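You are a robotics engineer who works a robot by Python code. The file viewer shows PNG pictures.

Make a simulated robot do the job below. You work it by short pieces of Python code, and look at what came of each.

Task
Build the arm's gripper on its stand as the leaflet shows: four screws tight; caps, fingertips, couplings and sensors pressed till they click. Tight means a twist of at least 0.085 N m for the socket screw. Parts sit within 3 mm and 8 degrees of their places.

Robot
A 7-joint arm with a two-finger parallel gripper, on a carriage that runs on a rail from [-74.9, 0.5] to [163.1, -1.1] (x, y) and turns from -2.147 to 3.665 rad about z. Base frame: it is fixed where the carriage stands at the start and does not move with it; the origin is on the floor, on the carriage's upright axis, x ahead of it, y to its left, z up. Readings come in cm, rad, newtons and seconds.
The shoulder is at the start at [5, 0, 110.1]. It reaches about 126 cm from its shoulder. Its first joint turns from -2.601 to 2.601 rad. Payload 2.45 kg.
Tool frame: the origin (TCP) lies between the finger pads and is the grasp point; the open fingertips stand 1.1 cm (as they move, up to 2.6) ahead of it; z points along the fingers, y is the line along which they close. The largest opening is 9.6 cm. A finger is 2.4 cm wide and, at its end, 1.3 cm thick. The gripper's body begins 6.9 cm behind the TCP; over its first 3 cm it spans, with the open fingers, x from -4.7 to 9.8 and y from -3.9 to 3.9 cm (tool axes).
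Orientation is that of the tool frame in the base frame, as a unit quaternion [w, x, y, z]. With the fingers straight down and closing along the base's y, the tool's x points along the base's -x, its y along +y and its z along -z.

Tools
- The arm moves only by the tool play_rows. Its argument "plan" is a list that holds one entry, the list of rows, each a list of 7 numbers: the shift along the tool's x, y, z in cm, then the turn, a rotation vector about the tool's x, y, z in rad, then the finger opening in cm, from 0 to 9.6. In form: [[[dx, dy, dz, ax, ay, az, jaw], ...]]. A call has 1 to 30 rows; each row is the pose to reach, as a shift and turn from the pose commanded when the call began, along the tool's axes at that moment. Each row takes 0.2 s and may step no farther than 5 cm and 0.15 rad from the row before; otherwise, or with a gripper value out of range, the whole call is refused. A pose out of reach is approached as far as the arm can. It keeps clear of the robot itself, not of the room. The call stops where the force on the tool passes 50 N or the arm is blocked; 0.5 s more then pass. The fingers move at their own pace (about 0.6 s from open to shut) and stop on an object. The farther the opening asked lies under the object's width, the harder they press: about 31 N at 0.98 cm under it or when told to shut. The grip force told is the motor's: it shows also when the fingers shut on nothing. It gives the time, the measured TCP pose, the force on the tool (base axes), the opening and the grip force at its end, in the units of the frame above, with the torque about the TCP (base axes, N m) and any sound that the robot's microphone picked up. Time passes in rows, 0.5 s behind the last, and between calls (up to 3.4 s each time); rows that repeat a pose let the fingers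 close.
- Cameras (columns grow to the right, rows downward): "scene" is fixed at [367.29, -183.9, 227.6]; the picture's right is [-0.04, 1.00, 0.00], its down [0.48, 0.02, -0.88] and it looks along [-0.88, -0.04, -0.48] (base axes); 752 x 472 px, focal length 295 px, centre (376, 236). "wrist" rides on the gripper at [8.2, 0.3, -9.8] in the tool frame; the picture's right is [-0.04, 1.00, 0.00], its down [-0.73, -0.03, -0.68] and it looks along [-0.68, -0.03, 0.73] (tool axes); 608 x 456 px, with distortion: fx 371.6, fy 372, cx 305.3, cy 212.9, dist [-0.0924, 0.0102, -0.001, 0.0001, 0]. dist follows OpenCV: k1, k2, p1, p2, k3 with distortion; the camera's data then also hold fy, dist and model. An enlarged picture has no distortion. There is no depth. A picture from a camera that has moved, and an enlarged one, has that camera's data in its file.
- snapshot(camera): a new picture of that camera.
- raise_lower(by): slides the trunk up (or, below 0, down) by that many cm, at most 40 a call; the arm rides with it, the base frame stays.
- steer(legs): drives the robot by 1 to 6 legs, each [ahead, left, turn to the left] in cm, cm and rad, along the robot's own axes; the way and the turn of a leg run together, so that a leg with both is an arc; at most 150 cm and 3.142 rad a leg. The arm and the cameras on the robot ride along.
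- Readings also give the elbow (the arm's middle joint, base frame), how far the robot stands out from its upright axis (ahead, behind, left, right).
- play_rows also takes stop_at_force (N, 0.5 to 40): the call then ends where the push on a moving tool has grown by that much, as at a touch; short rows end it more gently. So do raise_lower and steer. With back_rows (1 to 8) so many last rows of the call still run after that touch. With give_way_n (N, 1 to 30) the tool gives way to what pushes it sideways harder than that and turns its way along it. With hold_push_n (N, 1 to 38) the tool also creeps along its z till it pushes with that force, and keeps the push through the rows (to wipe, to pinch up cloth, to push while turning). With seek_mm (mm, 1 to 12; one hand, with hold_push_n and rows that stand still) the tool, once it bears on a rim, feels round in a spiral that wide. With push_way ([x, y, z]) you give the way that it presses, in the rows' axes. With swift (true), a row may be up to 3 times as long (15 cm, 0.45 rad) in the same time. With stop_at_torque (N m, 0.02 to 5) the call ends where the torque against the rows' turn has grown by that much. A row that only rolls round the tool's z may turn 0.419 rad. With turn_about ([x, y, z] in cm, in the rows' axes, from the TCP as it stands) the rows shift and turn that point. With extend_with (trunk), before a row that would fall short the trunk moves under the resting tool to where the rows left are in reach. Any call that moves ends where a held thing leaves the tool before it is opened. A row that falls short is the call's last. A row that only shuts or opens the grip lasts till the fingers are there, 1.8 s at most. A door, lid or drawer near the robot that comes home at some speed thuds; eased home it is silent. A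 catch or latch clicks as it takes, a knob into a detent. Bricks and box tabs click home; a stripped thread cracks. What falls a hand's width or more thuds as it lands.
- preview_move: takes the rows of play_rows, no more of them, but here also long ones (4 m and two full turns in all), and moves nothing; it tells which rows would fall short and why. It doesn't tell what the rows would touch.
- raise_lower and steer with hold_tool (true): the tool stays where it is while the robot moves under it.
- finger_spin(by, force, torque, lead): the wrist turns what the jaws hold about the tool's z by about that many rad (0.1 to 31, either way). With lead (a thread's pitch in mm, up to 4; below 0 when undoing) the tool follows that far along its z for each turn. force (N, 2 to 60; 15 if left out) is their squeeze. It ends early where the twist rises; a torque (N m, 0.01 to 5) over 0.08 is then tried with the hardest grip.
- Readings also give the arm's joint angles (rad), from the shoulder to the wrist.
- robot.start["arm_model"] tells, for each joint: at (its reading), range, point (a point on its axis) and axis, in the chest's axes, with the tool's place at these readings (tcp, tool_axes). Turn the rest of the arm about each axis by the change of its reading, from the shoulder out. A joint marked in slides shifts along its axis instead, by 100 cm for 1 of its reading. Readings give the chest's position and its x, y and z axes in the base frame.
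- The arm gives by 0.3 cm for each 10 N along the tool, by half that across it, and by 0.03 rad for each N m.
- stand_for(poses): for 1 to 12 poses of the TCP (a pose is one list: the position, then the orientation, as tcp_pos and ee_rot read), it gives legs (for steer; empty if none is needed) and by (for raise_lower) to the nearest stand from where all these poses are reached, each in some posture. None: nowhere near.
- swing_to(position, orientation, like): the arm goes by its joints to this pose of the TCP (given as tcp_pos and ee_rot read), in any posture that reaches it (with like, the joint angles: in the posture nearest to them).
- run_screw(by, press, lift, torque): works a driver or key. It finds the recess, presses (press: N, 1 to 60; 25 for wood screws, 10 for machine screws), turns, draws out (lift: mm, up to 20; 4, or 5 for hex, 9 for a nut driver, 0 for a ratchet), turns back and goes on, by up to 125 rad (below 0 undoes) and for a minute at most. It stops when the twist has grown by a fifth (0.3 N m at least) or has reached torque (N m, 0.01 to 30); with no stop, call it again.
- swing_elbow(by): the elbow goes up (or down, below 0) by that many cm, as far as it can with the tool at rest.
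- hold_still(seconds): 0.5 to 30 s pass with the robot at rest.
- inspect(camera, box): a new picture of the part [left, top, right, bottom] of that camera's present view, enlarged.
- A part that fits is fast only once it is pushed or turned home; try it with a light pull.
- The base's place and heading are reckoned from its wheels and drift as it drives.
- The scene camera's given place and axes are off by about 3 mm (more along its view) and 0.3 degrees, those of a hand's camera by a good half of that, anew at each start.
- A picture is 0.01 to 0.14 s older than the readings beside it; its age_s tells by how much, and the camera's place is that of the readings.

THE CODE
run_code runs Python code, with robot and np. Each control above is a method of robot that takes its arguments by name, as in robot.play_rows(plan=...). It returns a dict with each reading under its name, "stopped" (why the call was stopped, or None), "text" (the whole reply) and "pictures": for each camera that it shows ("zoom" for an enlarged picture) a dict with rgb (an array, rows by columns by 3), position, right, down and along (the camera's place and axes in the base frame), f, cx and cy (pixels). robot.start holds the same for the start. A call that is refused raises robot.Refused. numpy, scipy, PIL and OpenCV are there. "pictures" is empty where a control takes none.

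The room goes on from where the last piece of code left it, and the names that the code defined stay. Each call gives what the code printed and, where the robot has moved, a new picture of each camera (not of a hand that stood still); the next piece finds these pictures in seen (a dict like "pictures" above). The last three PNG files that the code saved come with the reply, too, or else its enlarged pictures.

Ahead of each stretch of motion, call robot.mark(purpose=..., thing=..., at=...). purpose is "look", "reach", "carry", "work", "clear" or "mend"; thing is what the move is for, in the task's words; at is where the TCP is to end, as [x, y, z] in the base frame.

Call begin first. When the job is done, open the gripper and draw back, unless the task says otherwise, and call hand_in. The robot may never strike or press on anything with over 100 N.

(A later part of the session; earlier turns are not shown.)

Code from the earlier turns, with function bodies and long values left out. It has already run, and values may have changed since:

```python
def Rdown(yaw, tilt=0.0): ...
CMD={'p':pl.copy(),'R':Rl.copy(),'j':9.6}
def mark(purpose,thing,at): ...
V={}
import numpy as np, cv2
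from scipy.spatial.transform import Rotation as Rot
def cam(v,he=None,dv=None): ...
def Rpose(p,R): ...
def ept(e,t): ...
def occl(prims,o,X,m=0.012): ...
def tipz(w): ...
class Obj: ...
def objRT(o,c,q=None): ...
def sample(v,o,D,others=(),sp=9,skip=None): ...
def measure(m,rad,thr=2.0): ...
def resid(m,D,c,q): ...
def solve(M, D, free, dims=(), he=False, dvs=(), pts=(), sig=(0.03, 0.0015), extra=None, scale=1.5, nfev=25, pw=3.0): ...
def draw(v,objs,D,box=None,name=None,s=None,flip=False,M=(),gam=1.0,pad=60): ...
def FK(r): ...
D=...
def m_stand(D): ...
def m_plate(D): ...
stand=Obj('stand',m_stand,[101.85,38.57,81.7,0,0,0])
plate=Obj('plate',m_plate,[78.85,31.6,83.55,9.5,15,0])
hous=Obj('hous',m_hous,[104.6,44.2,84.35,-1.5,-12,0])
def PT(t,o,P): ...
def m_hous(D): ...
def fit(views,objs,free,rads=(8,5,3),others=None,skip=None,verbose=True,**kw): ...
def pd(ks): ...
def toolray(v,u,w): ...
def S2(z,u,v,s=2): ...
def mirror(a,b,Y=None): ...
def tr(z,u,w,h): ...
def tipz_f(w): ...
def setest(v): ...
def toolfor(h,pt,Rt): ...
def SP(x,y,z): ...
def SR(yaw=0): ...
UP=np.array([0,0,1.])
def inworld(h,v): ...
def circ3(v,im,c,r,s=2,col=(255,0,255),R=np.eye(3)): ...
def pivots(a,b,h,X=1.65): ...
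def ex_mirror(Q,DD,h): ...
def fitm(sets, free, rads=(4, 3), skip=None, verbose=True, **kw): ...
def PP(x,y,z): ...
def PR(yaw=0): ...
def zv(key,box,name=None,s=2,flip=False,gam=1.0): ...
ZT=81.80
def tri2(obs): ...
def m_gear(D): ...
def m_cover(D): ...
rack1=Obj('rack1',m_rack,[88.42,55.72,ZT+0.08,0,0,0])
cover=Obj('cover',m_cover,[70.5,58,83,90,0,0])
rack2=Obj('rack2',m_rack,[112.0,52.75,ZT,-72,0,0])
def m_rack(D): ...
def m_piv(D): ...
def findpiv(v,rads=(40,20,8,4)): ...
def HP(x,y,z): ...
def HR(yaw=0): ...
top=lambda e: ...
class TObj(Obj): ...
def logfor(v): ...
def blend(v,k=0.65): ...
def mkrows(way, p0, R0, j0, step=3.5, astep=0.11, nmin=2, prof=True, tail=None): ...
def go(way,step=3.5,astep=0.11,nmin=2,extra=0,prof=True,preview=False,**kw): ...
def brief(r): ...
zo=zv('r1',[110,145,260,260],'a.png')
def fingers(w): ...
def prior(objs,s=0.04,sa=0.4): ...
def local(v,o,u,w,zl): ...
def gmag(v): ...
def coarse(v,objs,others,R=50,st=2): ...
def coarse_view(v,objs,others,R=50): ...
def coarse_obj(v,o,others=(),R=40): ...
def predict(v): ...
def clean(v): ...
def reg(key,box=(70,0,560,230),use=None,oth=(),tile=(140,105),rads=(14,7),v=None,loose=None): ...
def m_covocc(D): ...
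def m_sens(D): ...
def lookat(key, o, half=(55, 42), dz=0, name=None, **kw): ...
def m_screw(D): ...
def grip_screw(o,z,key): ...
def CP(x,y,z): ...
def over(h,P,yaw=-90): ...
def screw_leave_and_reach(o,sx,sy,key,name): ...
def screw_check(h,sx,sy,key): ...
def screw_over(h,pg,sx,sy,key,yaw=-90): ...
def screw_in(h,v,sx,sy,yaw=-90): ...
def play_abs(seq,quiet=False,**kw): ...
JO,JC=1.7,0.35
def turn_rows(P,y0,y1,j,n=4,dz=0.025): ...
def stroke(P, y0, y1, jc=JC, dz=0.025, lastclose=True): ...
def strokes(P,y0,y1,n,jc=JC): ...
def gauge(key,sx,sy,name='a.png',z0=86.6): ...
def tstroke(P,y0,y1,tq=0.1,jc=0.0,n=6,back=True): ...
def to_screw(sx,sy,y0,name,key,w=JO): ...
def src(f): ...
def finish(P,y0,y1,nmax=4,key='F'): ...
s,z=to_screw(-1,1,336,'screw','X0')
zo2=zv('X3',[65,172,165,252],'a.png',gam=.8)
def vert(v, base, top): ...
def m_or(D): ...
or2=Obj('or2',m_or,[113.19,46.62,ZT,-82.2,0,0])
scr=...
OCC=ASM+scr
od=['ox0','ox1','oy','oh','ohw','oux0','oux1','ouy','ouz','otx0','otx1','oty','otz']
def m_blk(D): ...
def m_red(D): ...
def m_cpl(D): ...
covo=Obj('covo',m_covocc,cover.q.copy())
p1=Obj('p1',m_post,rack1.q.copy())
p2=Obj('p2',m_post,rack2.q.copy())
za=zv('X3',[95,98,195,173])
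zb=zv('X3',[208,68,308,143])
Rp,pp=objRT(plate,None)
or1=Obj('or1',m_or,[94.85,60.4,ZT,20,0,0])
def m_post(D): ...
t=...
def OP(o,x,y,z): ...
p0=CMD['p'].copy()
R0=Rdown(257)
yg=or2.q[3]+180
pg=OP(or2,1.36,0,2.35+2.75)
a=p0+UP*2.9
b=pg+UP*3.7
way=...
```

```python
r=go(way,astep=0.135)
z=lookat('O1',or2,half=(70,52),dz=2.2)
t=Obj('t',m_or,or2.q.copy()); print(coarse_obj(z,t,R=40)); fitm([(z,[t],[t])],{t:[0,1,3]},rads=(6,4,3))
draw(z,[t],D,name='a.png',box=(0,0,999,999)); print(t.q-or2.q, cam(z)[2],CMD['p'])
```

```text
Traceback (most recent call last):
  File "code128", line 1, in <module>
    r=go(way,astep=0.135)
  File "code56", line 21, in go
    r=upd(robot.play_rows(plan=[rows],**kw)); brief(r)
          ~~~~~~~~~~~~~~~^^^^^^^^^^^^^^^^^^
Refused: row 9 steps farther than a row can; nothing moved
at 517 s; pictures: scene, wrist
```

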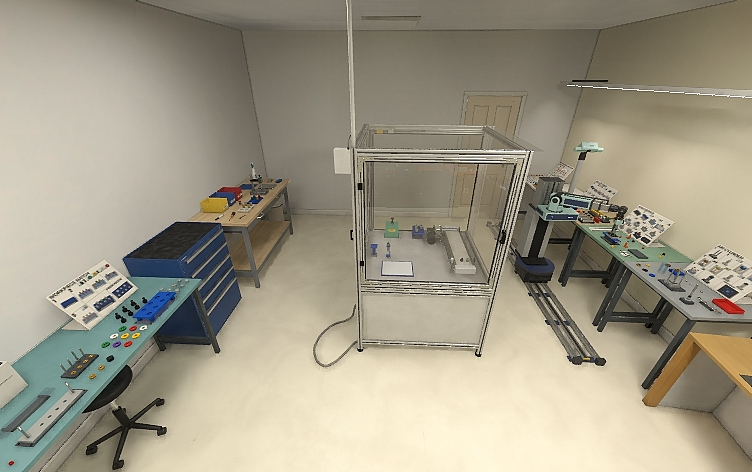

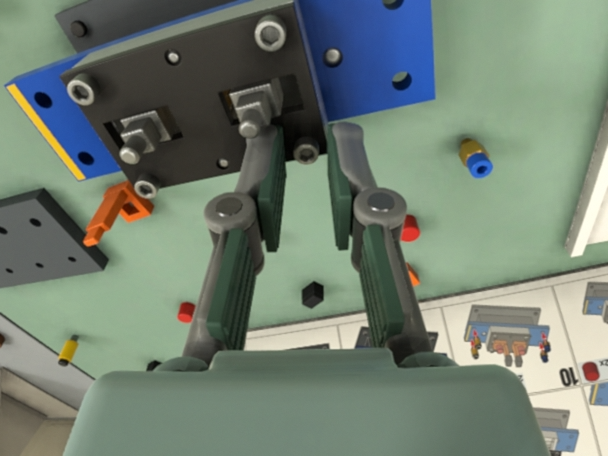

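```python
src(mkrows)
def rowsof(way,step=3.5,astep=0.11,nmin=2,prof=True):
    W=[]; j=CMD['j']
    for w in way:
        j=j if (len(w)<3 or w[2] is None) else w[2]; W.append((w[0],w[1],j,w[3] if len(w)>3 else None))
    rows=np.array(mkrows(W,CMD['p'],CMD['R'],CMD['j'],step,astep,nmin,prof)); A=np.vstack([np.zeros(7),rows])
    ds=np.linalg.norm(np.diff(A[:,:3],axis=0),axis=1); R=Rot.from_rotvec(A[:,3:6]); da=(R[:-1].inv()*R[1:]).magnitude()
    return rows,ds,da
for a_ in (0.13,0.125,0.12,0.115):
    rows,ds,da=rowsof(way,astep=a_); print(a_,len(rows),ds.max(),da.max())
```

```text
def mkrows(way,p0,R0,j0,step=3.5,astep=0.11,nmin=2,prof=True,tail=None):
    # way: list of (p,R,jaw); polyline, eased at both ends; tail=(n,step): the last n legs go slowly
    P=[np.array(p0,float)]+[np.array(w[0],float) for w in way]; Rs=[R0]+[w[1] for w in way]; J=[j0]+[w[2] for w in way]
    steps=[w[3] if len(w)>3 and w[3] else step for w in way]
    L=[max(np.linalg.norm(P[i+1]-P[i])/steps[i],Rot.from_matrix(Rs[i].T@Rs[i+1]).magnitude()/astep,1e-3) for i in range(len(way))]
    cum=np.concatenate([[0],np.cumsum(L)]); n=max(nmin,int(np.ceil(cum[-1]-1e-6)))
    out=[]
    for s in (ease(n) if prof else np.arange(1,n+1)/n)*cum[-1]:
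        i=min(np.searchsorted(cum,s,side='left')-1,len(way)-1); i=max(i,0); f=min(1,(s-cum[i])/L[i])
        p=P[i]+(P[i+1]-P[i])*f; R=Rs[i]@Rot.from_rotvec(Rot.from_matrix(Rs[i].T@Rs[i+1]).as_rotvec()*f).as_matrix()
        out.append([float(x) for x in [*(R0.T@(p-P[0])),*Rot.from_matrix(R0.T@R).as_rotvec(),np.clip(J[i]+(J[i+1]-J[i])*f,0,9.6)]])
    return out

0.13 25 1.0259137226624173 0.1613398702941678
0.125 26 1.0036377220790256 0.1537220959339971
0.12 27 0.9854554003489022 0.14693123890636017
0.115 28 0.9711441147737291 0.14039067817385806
at 517 s; pictures: none, as the robot has not moved
```

```python
def goa(way,step=3.5,**kw):
    for a_ in np.arange(0.148,0.08,-0.003):
        rows,ds,da=rowsof(way,step=step,astep=a_,prof=kw.get('prof',True))
        if da.max()<0.1485 and ds.max()<4.95: break
    if len(rows)>30: raise Exception('too many rows %d'%len(rows))
    return go(way,step=step,astep=a_,**kw)
r=goa(way)
z=lookat('O1',or2,half=(70,52),dz=2.2)
t=Obj('t',m_or,or2.q.copy()); print(coarse_obj(z,t,R=40)); fitm([(z,[t],[t])],{t:[0,1,3]},rads=(6,4,3))
draw(z,[t],D,name='a.png',box=(0,0,999,999)); print(t.q-or2.q, cam(z)[2],CMD['p'])
```

```text
t=522.5 p=[113.5, 45.08, 90.67] yaw=98.03 F=[0.4, -0.5, 0.2] T=[0.03, -0.01, -0.03] w=2.83 g=0.0 stop=None q=[-0.71, 1.604, 0.12, 0.12, 0.0, -1.604, 2.14] []
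   read-aim [ 0.1344 -0.1828  0.07  ] [-0.0002  0.0028  0.0054]
(np.float64(2.540675807568725), -10, -2)
  O1/t n=201 med=0.86
t [113.071   46.616   81.8    -82.4581   0.       0.    ]
[-0.1119  0.0055  0.     -0.1761  0.      0.    ] [113.4098  45.2255  90.6258] [113.3656  45.2628  90.6   ]
at 522 s; pictures: scene, wrist, a.png
```

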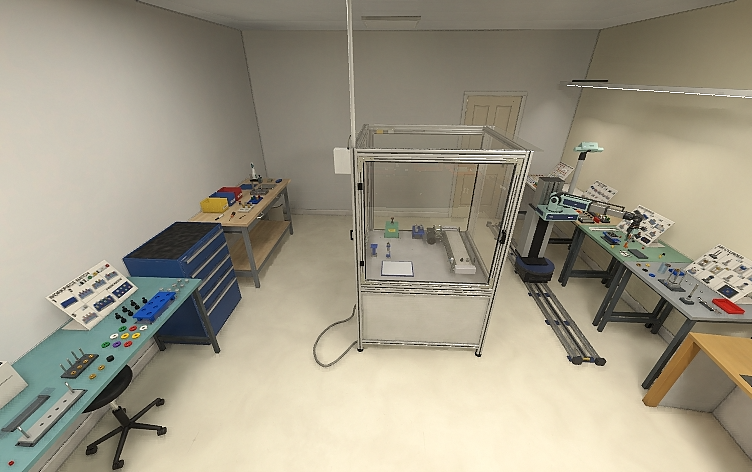

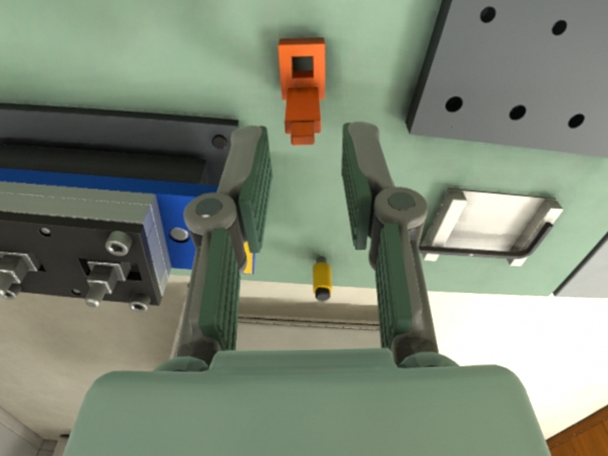

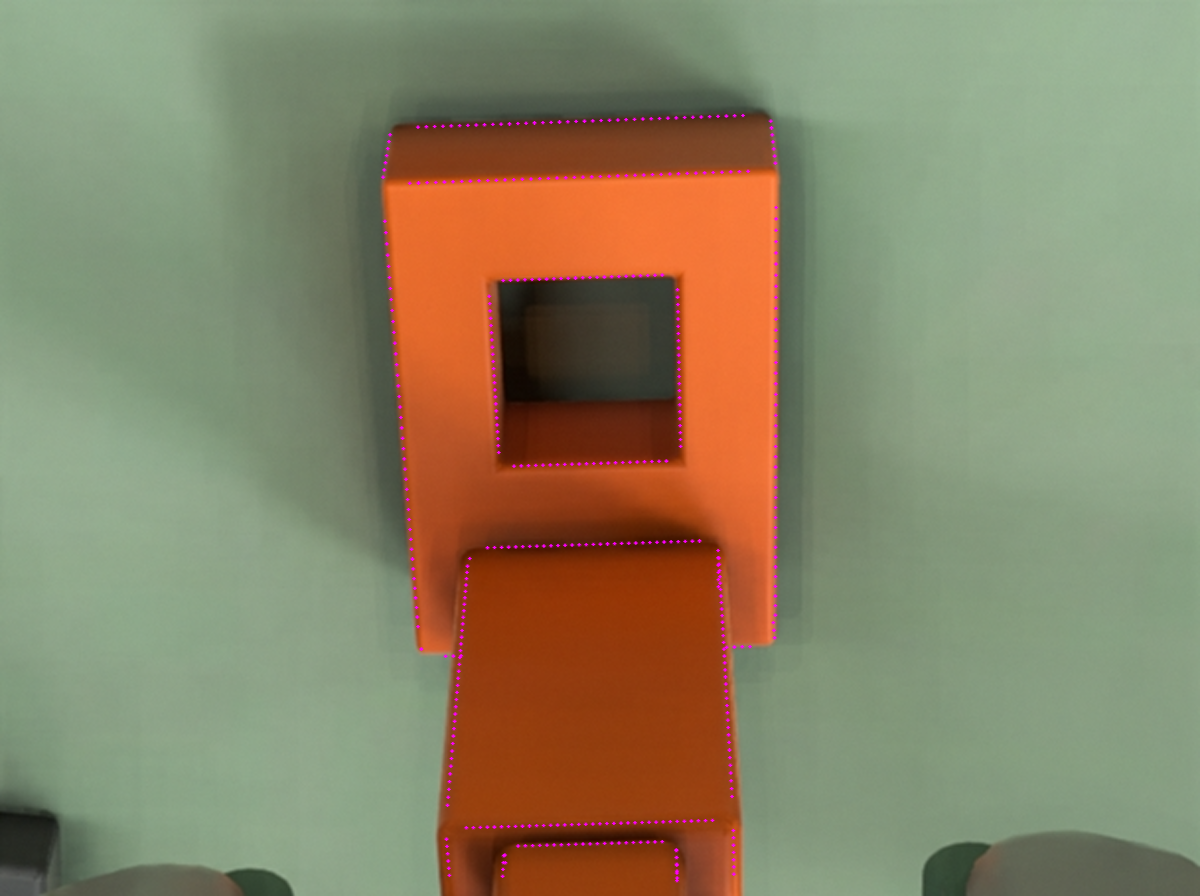

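```python
v=reg('O1',box=(0,95,260,320),use=[plate,hous,stand,cover],loose=[],oth=scr,tile=(150,112),rads=(10,5))
z=lookat('O1',or2,half=(75,56),dz=2.6)
D['ouy']=0.79; coarse_obj(z,t,R=20); D0=dict(D)
fitm([(z,[t],[t]),(zo2,[or2],OCC+[or2]),(zo,[or1],[or1])],{t:[0,1,3],or2:[0,1,3],or1:[0,1,3]},rads=(4,3,3),dims=od,extra=lambda Q,DD,h:np.array([(DD[k]-D0[k])/0.02 for k in od]))
print({k:round(float(D[k]),3) for k in od})
draw(z,[t],D,name='a.png',box=(0,0,999,999))
or2.q[:]=t.q
blend(z,0.85)
yg=or2.q[3]+180; pg=OP(or2,1.36,0,2.35+2.75); Rg=Rdown(yg)
r=go([(pg+UP*2.6,Rg,2.9,0.5),(pg,Rg,2.9,0.7)],prof=False,stop_at_force=4)
if r['stopped'] is None:
    r=go([(pg,Rg,0.75)],nmin=2,extra=1)
    z=zv('O2',[235,70,375,200]); predict(z)
    hO=Obj('hO',m_or,[1.36,-0.015,5.1,180,180,0],hand=True)
    print(inworld(hO,z),or2.q)
    print(coarse_obj(z,hO,R=30)); fitm([(z,[hO],[hO])],{hO:[0,1,3]},rads=(6,4,3)); draw(z,[hO],D,name='b.png',box=(0,0,999,999))
```

```text
O1 6 tiles (1017, 1154, 3) 10.1 s
  coarse (np.float64(2.229598836485057), -4, -6)
  O1/plate n=66 med=0.57; O1/hous n=332 med=0.77; O1/stand n=107 med=0.44; O1/cover n=289 med=0.41
  dv [ 0.0697  0.1137 -0.0227 -0.0015 -0.0006  0.0005] tcp [113.4702  45.1994  90.6931] vis-read [-0.0298  0.1194  0.0231]
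  O1/t n=215 med=0.44; X3/or2 n=286 med=0.34; r1/or1 n=205 med=0.53
t [113.1364  46.5521  81.8    -82.686    0.       0.    ]
or2 [113.1863  46.6063  81.8    -82.2194   0.       0.    ]
or1 [94.8965 60.2147 81.8    20.9595  0.      0.    ]
{'ox0': 1.081, 'ox1': 1.703, 'oy': 1.099, 'oh': 0.949, 'ohw': 0.537, 'oux0': 1.031, 'oux1': 1.672, 'ouy': 0.778, 'ouz': 4.33, 'otx0': 1.133, 'otx1': 1.598, 'oty': 0.456, 'otz': 5.36}
est-cmd [ 0.1047 -0.0634  0.0931] [-0.0036  0.0019  0.0043]
t=524.5 p=[113.31, 45.2, 86.85] yaw=97.70 F=[-0.1, -0.1, -0.1] T=[-0.01, 0.01, 0.0] w=2.83 g=0.1 stop=None q=[-0.712, 1.548, 0.119, 0.119, 0.0, -1.55, 2.15] []
   read-aim [ 0.0005 -0.0032 -0.05  ] [-0.0015  0.0013  0.0068]
t=525.8 p=[113.31, 45.19, 86.84] yaw=96.97 F=[0.2, -0.2, 0.6] T=[0.01, -0.03, -0.01] w=1.62 g=24.7 stop=None q=[-0.714, 1.548, 0.119, 0.119, -0.005, -1.543, 2.161] ['mean force: [-0.06, -0.19, 0.23]']
   read-aim [ 0.0005 -0.0132 -0.06  ] [-0.001  -0.0071 -0.006 ]
[113.1052  46.6032  81.7476 -83.0364   0.2765  -0.1566] [113.1364  46.5521  81.8    -82.686    0.       0.    ]
(np.float64(2.309322393777715), 0, 6)
  O2/hO n=174 med=0.50
hO [  1.2889  -0.0326   5.1    179.6213 180.       0.    ]
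at 526 s; pictures: scene, wrist, a.png, b.png
```

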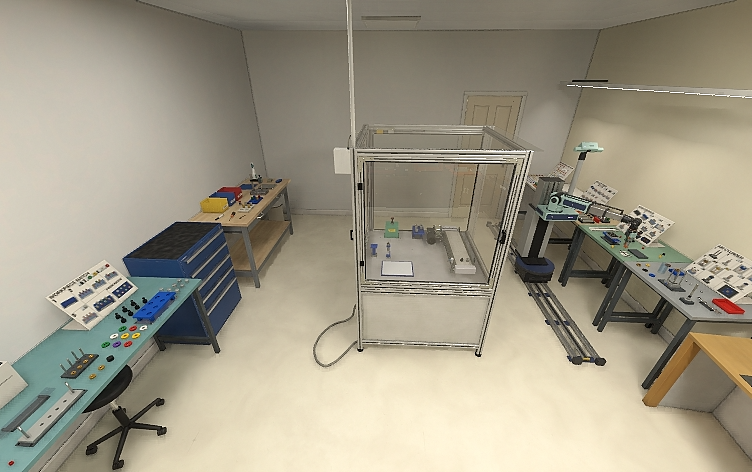

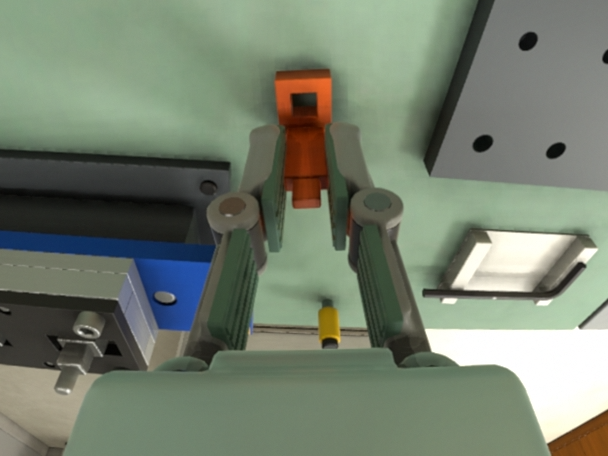

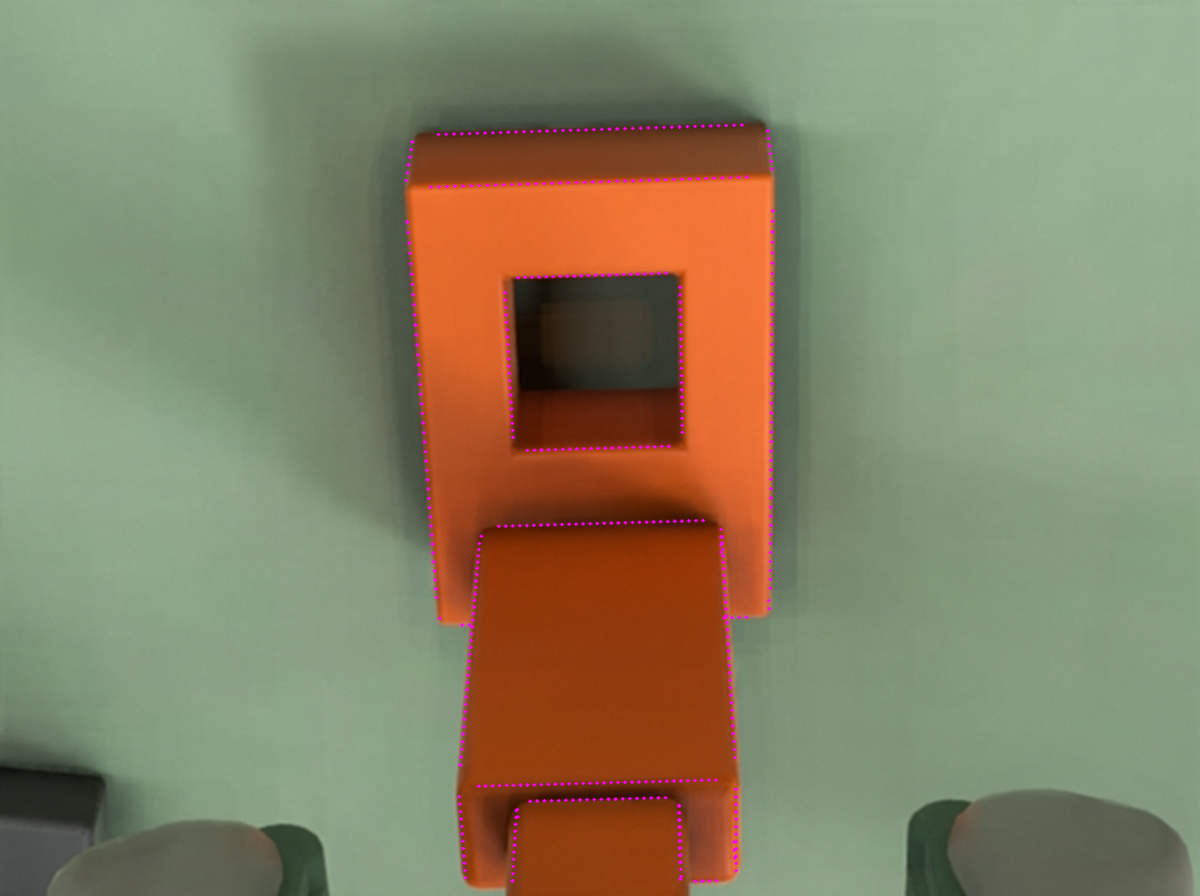

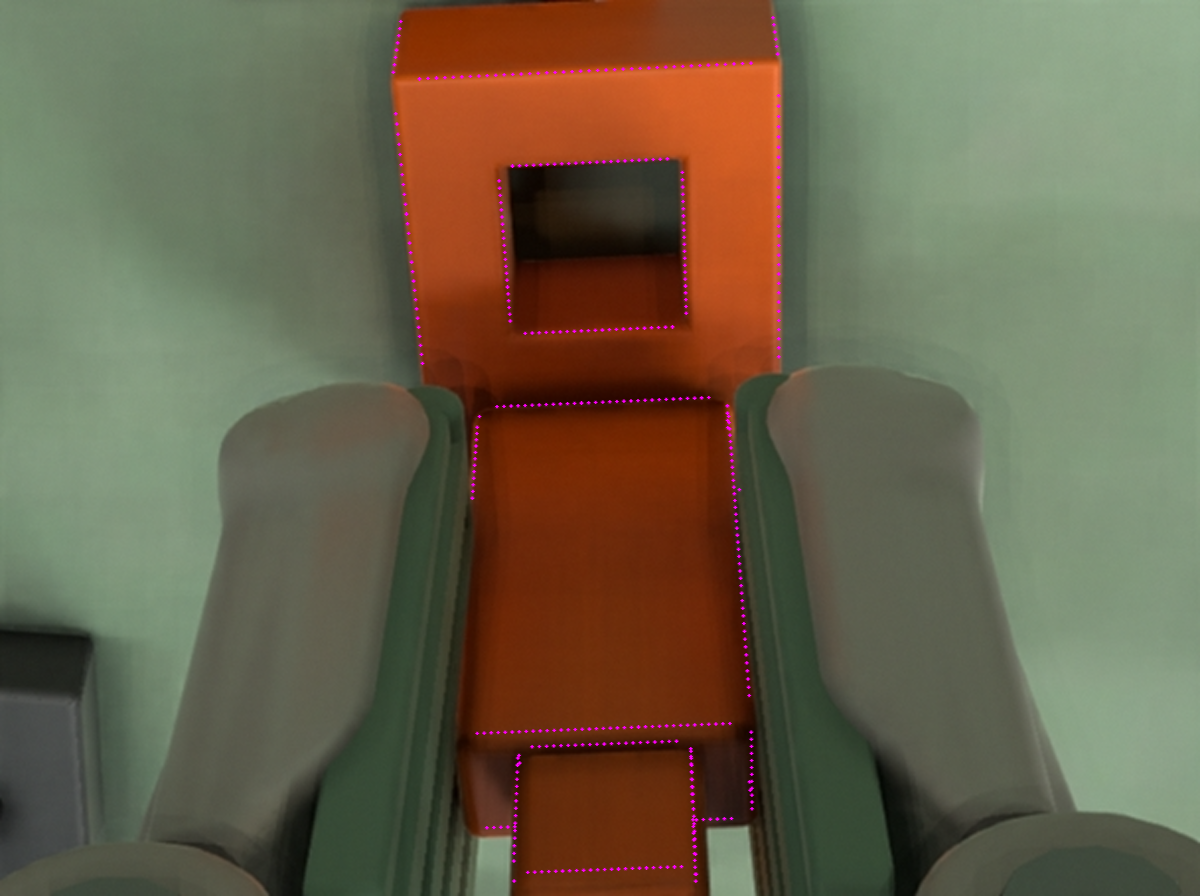

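```python
def Rz(d): return Rot.from_euler('z',d,degrees=True).as_matrix()
hO.q[2]=5.06
z=zv('O2',[235,60,375,215]); fitm([(z,[hO],[hO])],{hO:[0,1,3]},rads=(6,4,3))
pt,Rt=toolfor(hO,[p2.q[0],p2.q[1],89.5],Rz(-0.4)); print(pt,Rt)
mark('carry','orange finger',pt)
a=pg+UP*4.0
way=[(a,CMD['R'],None,2.2),(np.array([110.5,44.3,pt[2]+2.0]),Rdown(125)),(np.array([104.5,41.0,pt[2]+3.6]),Rdown(160)),(pt+UP*3.4+[0.4,0.3,0],Rt),(pt+UP*2.4,Rt,None,0.45)]
r=goa(way,step=3.0)
def check(key,h,extra=(),box=(110,0,500,230),zb=[235,60,375,215],free=[0,1,3],name='a.png',use=None):
    v=reg(key,box=box,use=use or [plate,hous,stand,cover],loose=[],oth=list(scr)+list(DONE)+[h],tile=(160,120),rads=(10,5))
    z=zv(key,zb); fitm([(z,[h],[h])],{h:free},rads=(5,3))
    print('part in world',inworld(h,z)); draw(z,[h]+list(extra),D,name=name,box=(0,0,999,999),gam=.8); return v,z
DONE=[]
v,z=check('O3',hO,[p2]); print(p2.q)
```

```text
O2/hO n=175 med=0.66
hO [  1.3148  -0.0325   5.06   179.6875 180.       0.    ]
[100.9732  38.5222  94.56  ] [[-0.9999  0.0124  0.    ]
 [ 0.0124  0.9999  0.    ]
 [ 0.      0.     -1.    ]]
t=529.6 p=[100.79, 38.37, 96.79] yaw=179.20 F=[-0.2, -0.1, 0.3] T=[0.03, 0.01, 0.03] w=1.62 g=24.8 stop=None q=[-0.768, 1.721, 0.054, 0.054, -0.002, -1.717, 0.78] []
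   read-aim [-0.1832 -0.1522 -0.17  ] [ 0.002  -0.004  -0.0016]
O3 6 tiles (926, 1590, 3) 7.8 s
  coarse (np.float64(2.0758870815797215), -4, 0)
  O3/plate n=37 med=1.32; O3/hous n=174 med=0.72; O3/stand n=58 med=0.51; O3/cover n=191 med=0.64
  dv [-0.0328  0.0919  0.0401  0.0005 -0.0034  0.0007] tcp [100.8156  38.6193  96.8565] vis-read [0.0256 0.2493 0.0665]
  O3/hO n=182 med=0.85
hO [  1.3096  -0.0349   5.06   179.9411 180.       0.    ]
part in world [99.5451 38.6028 91.7864 -0.6727  0.0234 -0.4463]
[ 99.6581  38.5061  87.612  179.6217   0.       0.    ]
at 530 s; pictures: scene, wrist, a.png
```

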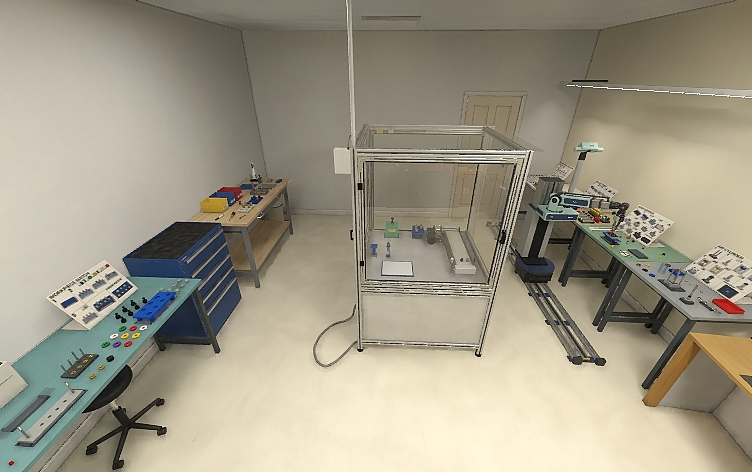

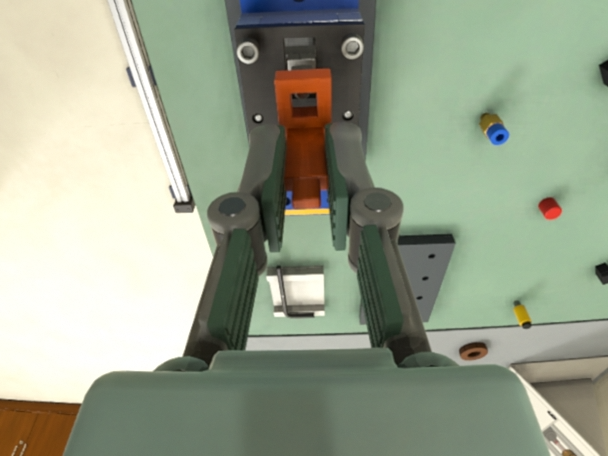

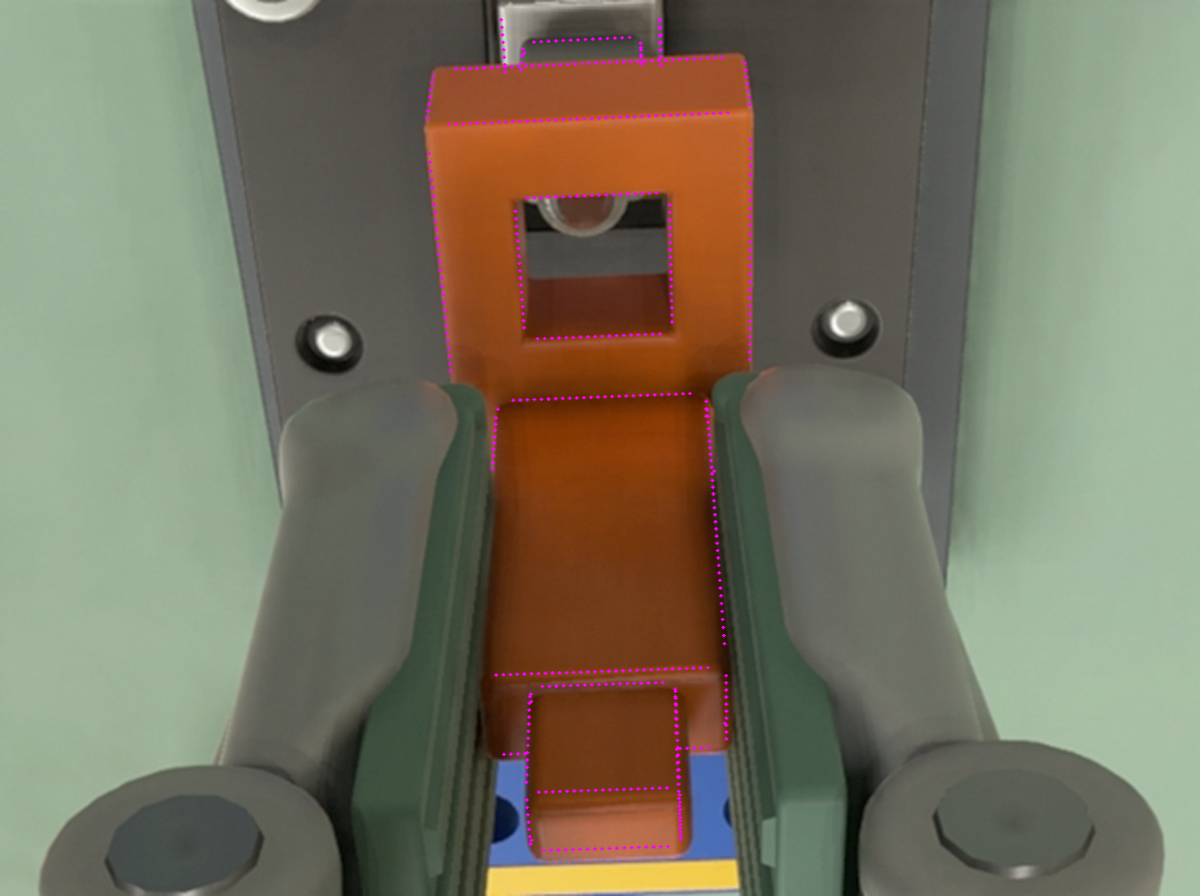

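```python
blend(v,0.9)
pt,Rt=toolfor(hO,[p2.q[0],p2.q[1],89.5],Rz(-0.4))
r=go([(pt+UP*2.1,Rt,None,0.12),(pt+UP*1.15,Rt,None,0.25)],prof=False,stop_at_force=4)
v,z=check('O4',hO,[p2]); print(p2.q)
zq=zv('O4',[272,55,336,130]); draw(zq,[hO,p2],D,name='b.png',box=(0,0,999,999),gam=.8)
```

```text
est-cmd [-0.1576  0.0971 -0.1035] [ 0.0003 -0.0078 -0.0003]
t=531.4 p=[101.17, 38.33, 95.75] yaw=179.20 F=[0.3, -0.1, -0.1] T=[0.0, 0.0, -0.02] w=1.62 g=24.9 stop=None q=[-0.763, 1.7, 0.054, 0.054, 0.003, -1.703, 0.775] []
   read-aim [ 0.202  -0.2005  0.04  ] [-0.002  0.006 -0.006]
O4 6 tiles (926, 1590, 3) 8.3 s
  coarse (np.float64(2.029674487630067), -4, 6)
  O4/plate n=40 med=1.13; O4/hous n=181 med=0.69; O4/stand n=62 med=0.55; O4/cover n=170 med=0.66
  dv [-0.1763  0.1273  0.0715  0.0008 -0.0035  0.0012] tcp [100.9932  38.5649  95.6943] vis-read [-0.1768  0.2349 -0.0557]
  O4/hO n=182 med=0.79
hO [  1.3093  -0.0364   5.06   179.9824 180.       0.    ]
part in world [99.6775 38.5423 90.6359 -0.7354 -0.04    0.0666]
[ 99.6581  38.5061  87.612  179.6217   0.       0.    ]
at 531 s; pictures: scene, wrist, a.png, b.png
```

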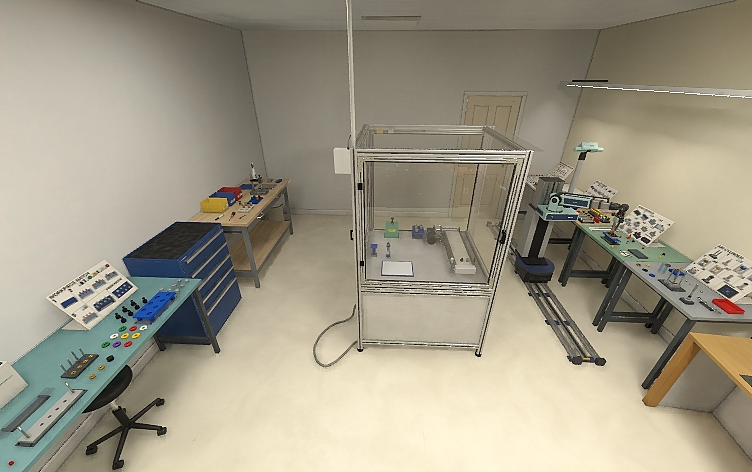

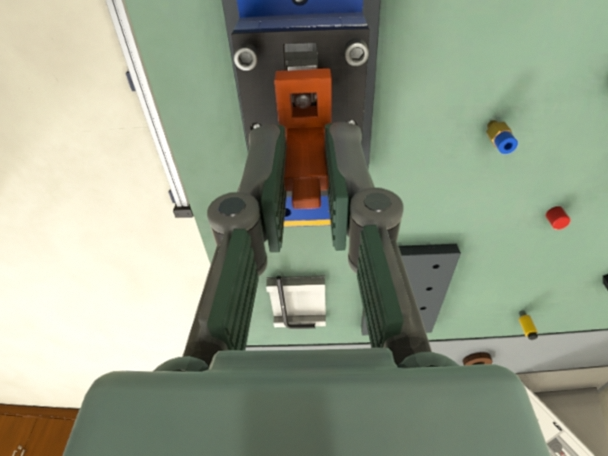

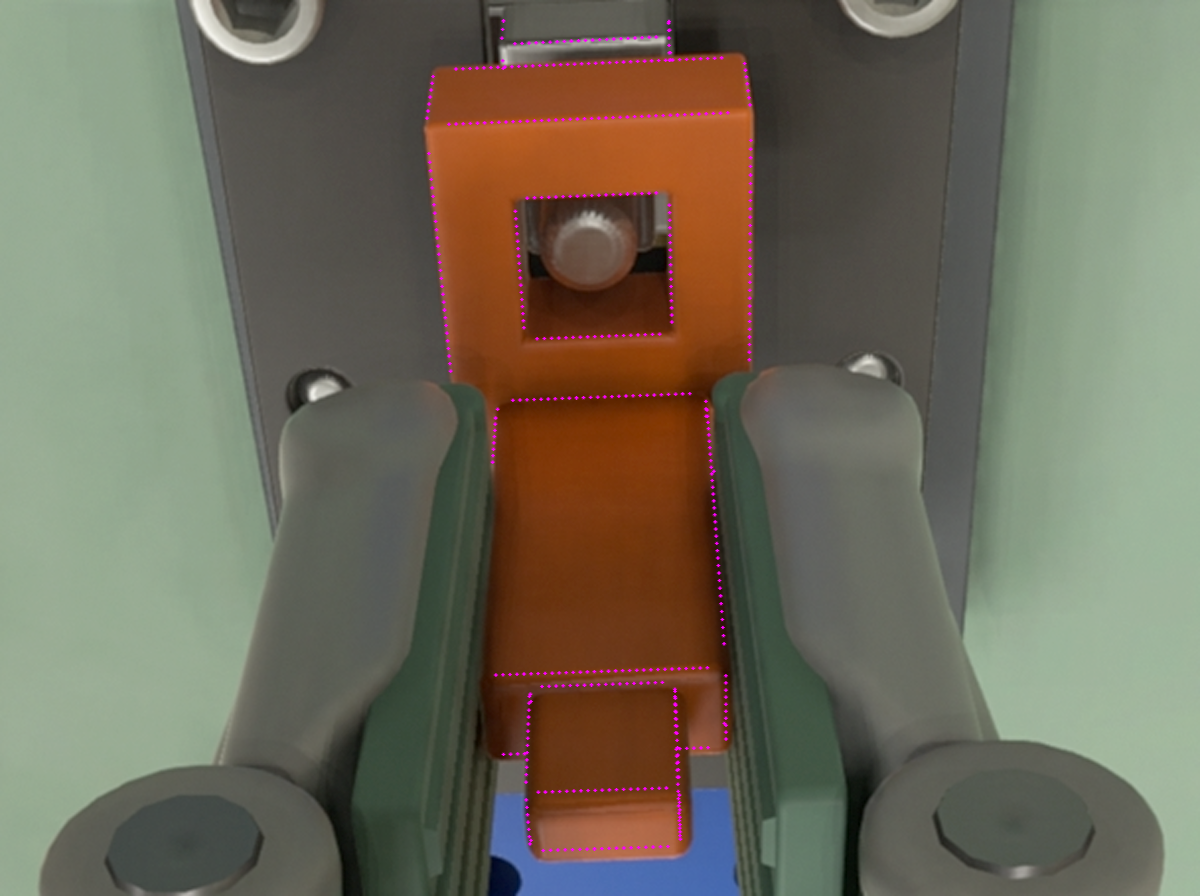

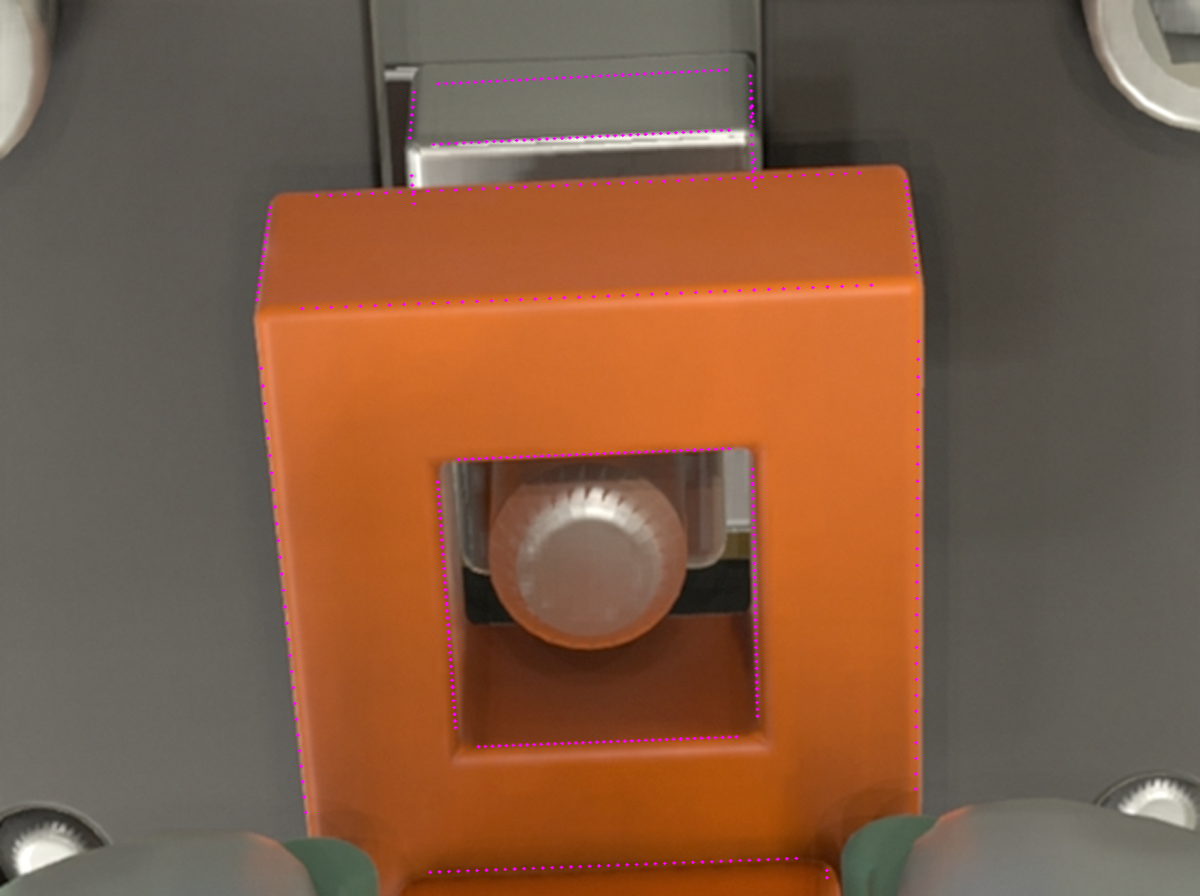

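```python
blend(v,1.0)
pt,Rt=toolfor(hO,[p2.q[0],p2.q[1]-0.015,89.5],Rz(-0.5))
r=go([(pt+UP*1.03,Rt,None,0.07),(pt+UP*0.6,Rt,None,0.15),(pt+UP*0.12,Rt,None,0.25)],prof=False,stop_at_force=5)
v,z=check('O5',hO,[p2]); print(p2.q)
```

```text
est-cmd [ 0.0252  0.0344 -0.0157] [-0.0007  0.0012 -0.0051]
t=533.2 p=[101.05, 38.39, 94.64] yaw=179.66 F=[-0.1, 0.3, -0.5] T=[0.0, 0.0, -0.04] w=1.62 g=25.1 stop=None q=[-0.763, 1.681, 0.052, 0.052, 0.003, -1.684, 0.766] []
   read-aim [ 0.0823 -0.1257 -0.04  ] [0.    0.002 0.003]
O5 6 tiles (926, 1590, 3) 7.0 s
  coarse (np.float64(2.1132974605746995), 2, 2)
  O5/plate n=27 med=0.50; O5/hous n=184 med=0.82; O5/stand n=63 med=0.47; O5/cover n=190 med=0.72
  dv [-0.118   0.1391 -0.0203  0.0002 -0.0032  0.0005] tcp [100.9781  38.4858  94.628 ] vis-read [-0.0719  0.0958 -0.012 ]
  O5/hO n=177 med=0.81
hO [  1.3138  -0.0304   5.06   180.2559 180.       0.    ]
part in world [99.6485 38.459  89.5721 -0.4931 -0.0226  0.178 ]
[ 99.6581  38.5061  87.612  179.6217   0.       0.    ]
at 533 s; pictures: scene, wrist, a.png
```

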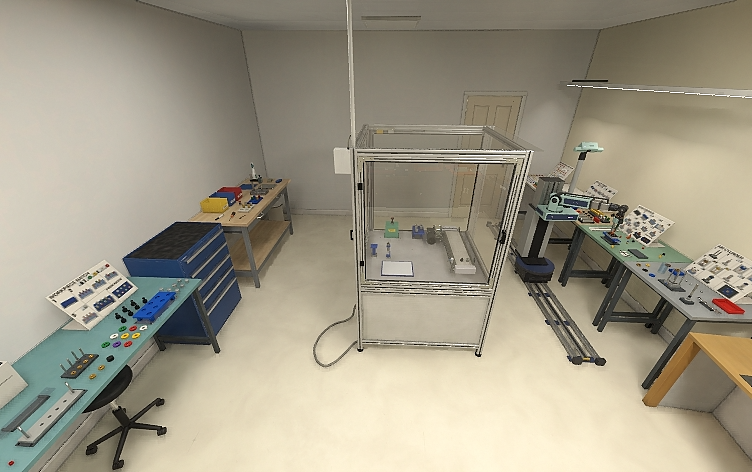

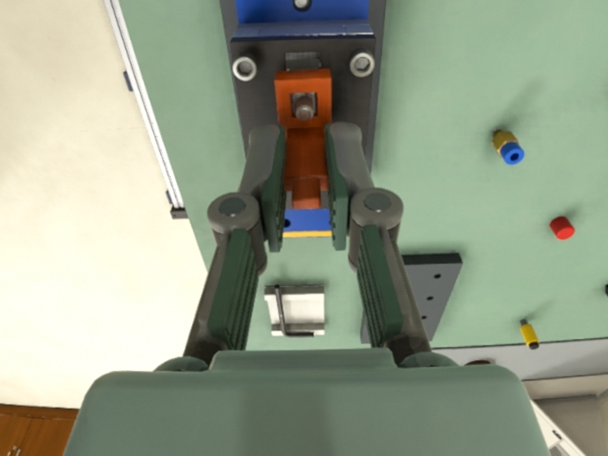

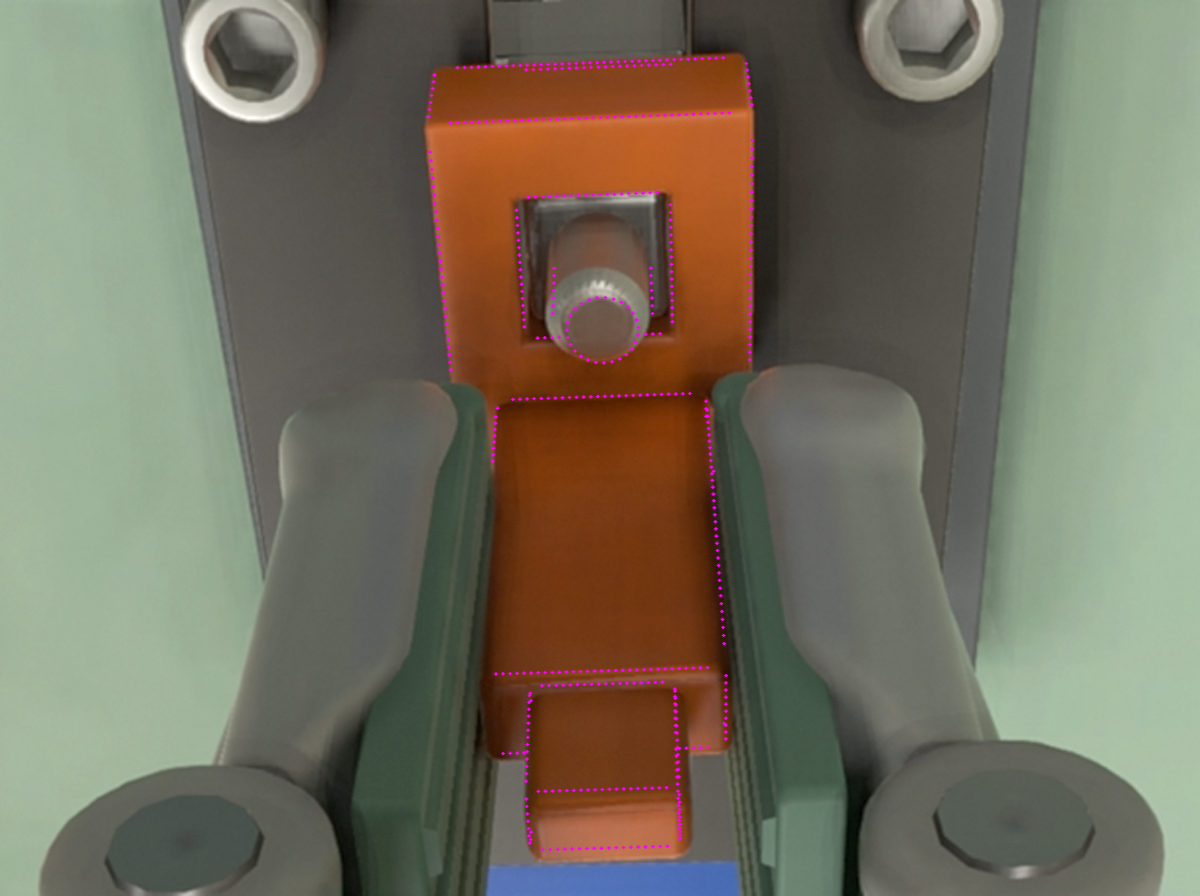

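```python
blend(v,0.9)
pt,Rt=toolfor(hO,[99.37,38.48,89.5],Rz(-0.5))
mark('work','orange finger',pt)
r=go([(pt+UP*0.07,Rt,None,0.1),(pt-UP*0.15,Rt,None,0.08)],prof=False,stop_at_force=4)
v,z=check('O6',hO,[])
fB=Obj('fB',m_or,inworld(hO,z)); print(Rp.T@(fB.q[:3]-pp))
```

```text
est-cmd [ 0.0104 -0.0299 -0.052 ] [-0.0004  0.0031  0.0049]
t=534.9 p=[100.68, 38.39, 94.49] yaw=179.77 F=[0.5, 0.3, 1.3] T=[0.0, 0.05, 0.04] w=1.62 g=24.8 stop=None q=[-0.768, 1.679, 0.051, 0.051, -0.002, -1.677, 0.771] []
   read-aim [-0.0039 -0.1148  0.08  ] [-0.     -0.004   0.0003]
O6 6 tiles (926, 1590, 3) 8.4 s
  coarse (np.float64(2.125803247271346), 2, 0)
  O6/plate n=36 med=0.41; O6/hous n=209 med=0.60; O6/stand n=63 med=0.43; O6/cover n=183 med=0.61
  dv [-0.1026  0.1114 -0.1052 -0.0007 -0.0027  0.0018] tcp [100.6706  38.51    94.494 ] vis-read [-0.0094  0.12    0.004 ]
  O6/hO n=183 med=0.86
hO [  1.3145  -0.034    5.06   179.9573 180.       0.    ]
part in world [99.388  38.4819 89.4258 -0.196   0.006  -0.3618]
[-2.494   0.0088  2.6232]
at 535 s; pictures: scene, wrist, a.png
```

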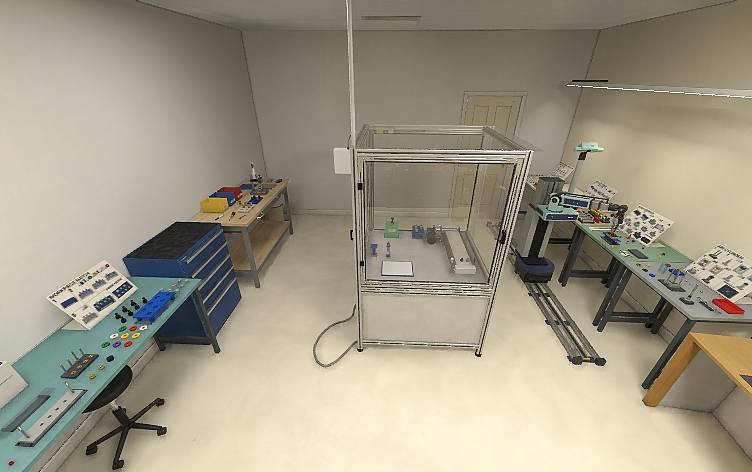

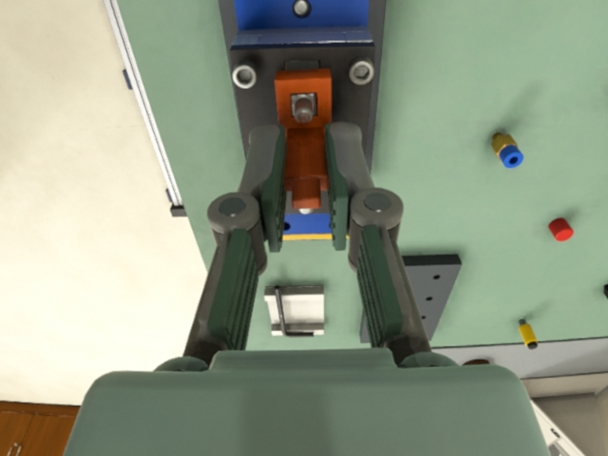

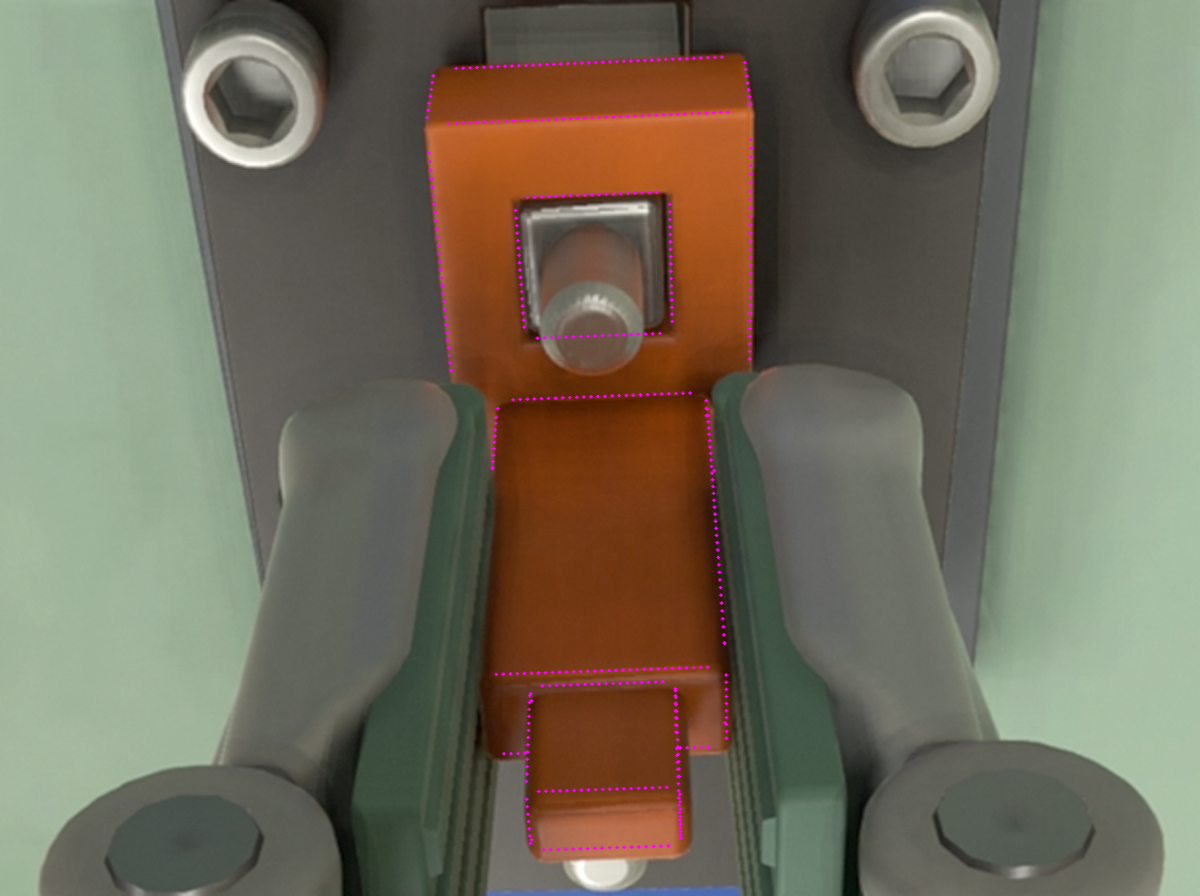

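```python
fB.q[2:]=[89.5,-0.3,0,0]; DONE=[fB]
blend(v,0.7)
p0=CMD['p'].copy(); R0=CMD['R'].copy()
mark('clear','orange finger',p0+UP*4)
go([(p0,R0,2.9)],nmin=2,extra=0)
yg=or1.q[3]+180; pg=OP(or1,1.36,0,2.35+2.75); print(yg,pg)
mark('reach','orange finger',pg)
a=p0+UP*4.2; b=pg+UP*3.7
r=goa([(a,R0,2.9,1.5),(a+(b-a)*[0.2,0.2,0]+UP*0.3,Rdown(185)),(a+(b-a)*[0.9,0.9,0.6],Rdown(yg)),(b+UP*0.6,Rdown(yg)),(b,Rdown(yg),None,0.5)],step=3.2)
z=lookat('O7',or1,half=(75,56),dz=2.6)
t=Obj('t',m_or,or1.q.copy()); print(coarse_obj(z,t,R=40)); fitm([(z,[t],[t])],{t:[0,1,3]},rads=(6,4,3))
draw(z,[t],D,name='a.png',box=(0,0,999,999)); print(t.q-or1.q, cam(z)[2],CMD['p'])
```

```text
est-cmd [-0.0133  0.0052  0.084 ] [ 0.0001 -0.0063  0.0001]
t=535.7 p=[100.65, 38.36, 94.44] yaw=179.77 F=[0.2, 0.5, 0.4] T=[0.0, -0.01, 0.01] w=2.9 g=0.1 stop=None q=[-0.768, 1.677, 0.051, 0.051, -0.002, -1.676, 0.771] ['mean force: [0.5, -0.27, 0.86]']
   read-aim [-0.0246 -0.1484 -0.0288] [-0.0001  0.0004  0.0002]
200.95948867571312 [96.1665 60.7011 86.9   ]
t=538.5 p=[96.22, 60.61, 90.74] yaw=-159.16 F=[-0.1, 0.3, -0.4] T=[-0.01, -0.01, -0.01] w=2.9 g=0.1 stop=None q=[-1.04, 1.602, 0.124, 0.124, 0.003, -1.599, 0.675] []
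   read-aim [ 0.0535 -0.0911  0.14  ] [ 0.0063 -0.0009 -0.002 ]
(np.float64(2.4460400917618603), 2, -8)
  O7/t n=236 med=0.60
t [94.8101 60.2114 81.8    21.0827  0.      0.    ]
[-0.0864 -0.0032  0.      0.1232  0.      0.    ] [96.1693 60.766  90.633 ] [96.1665 60.7011 90.6   ]
at 539 s; pictures: scene, wrist, a.png
```

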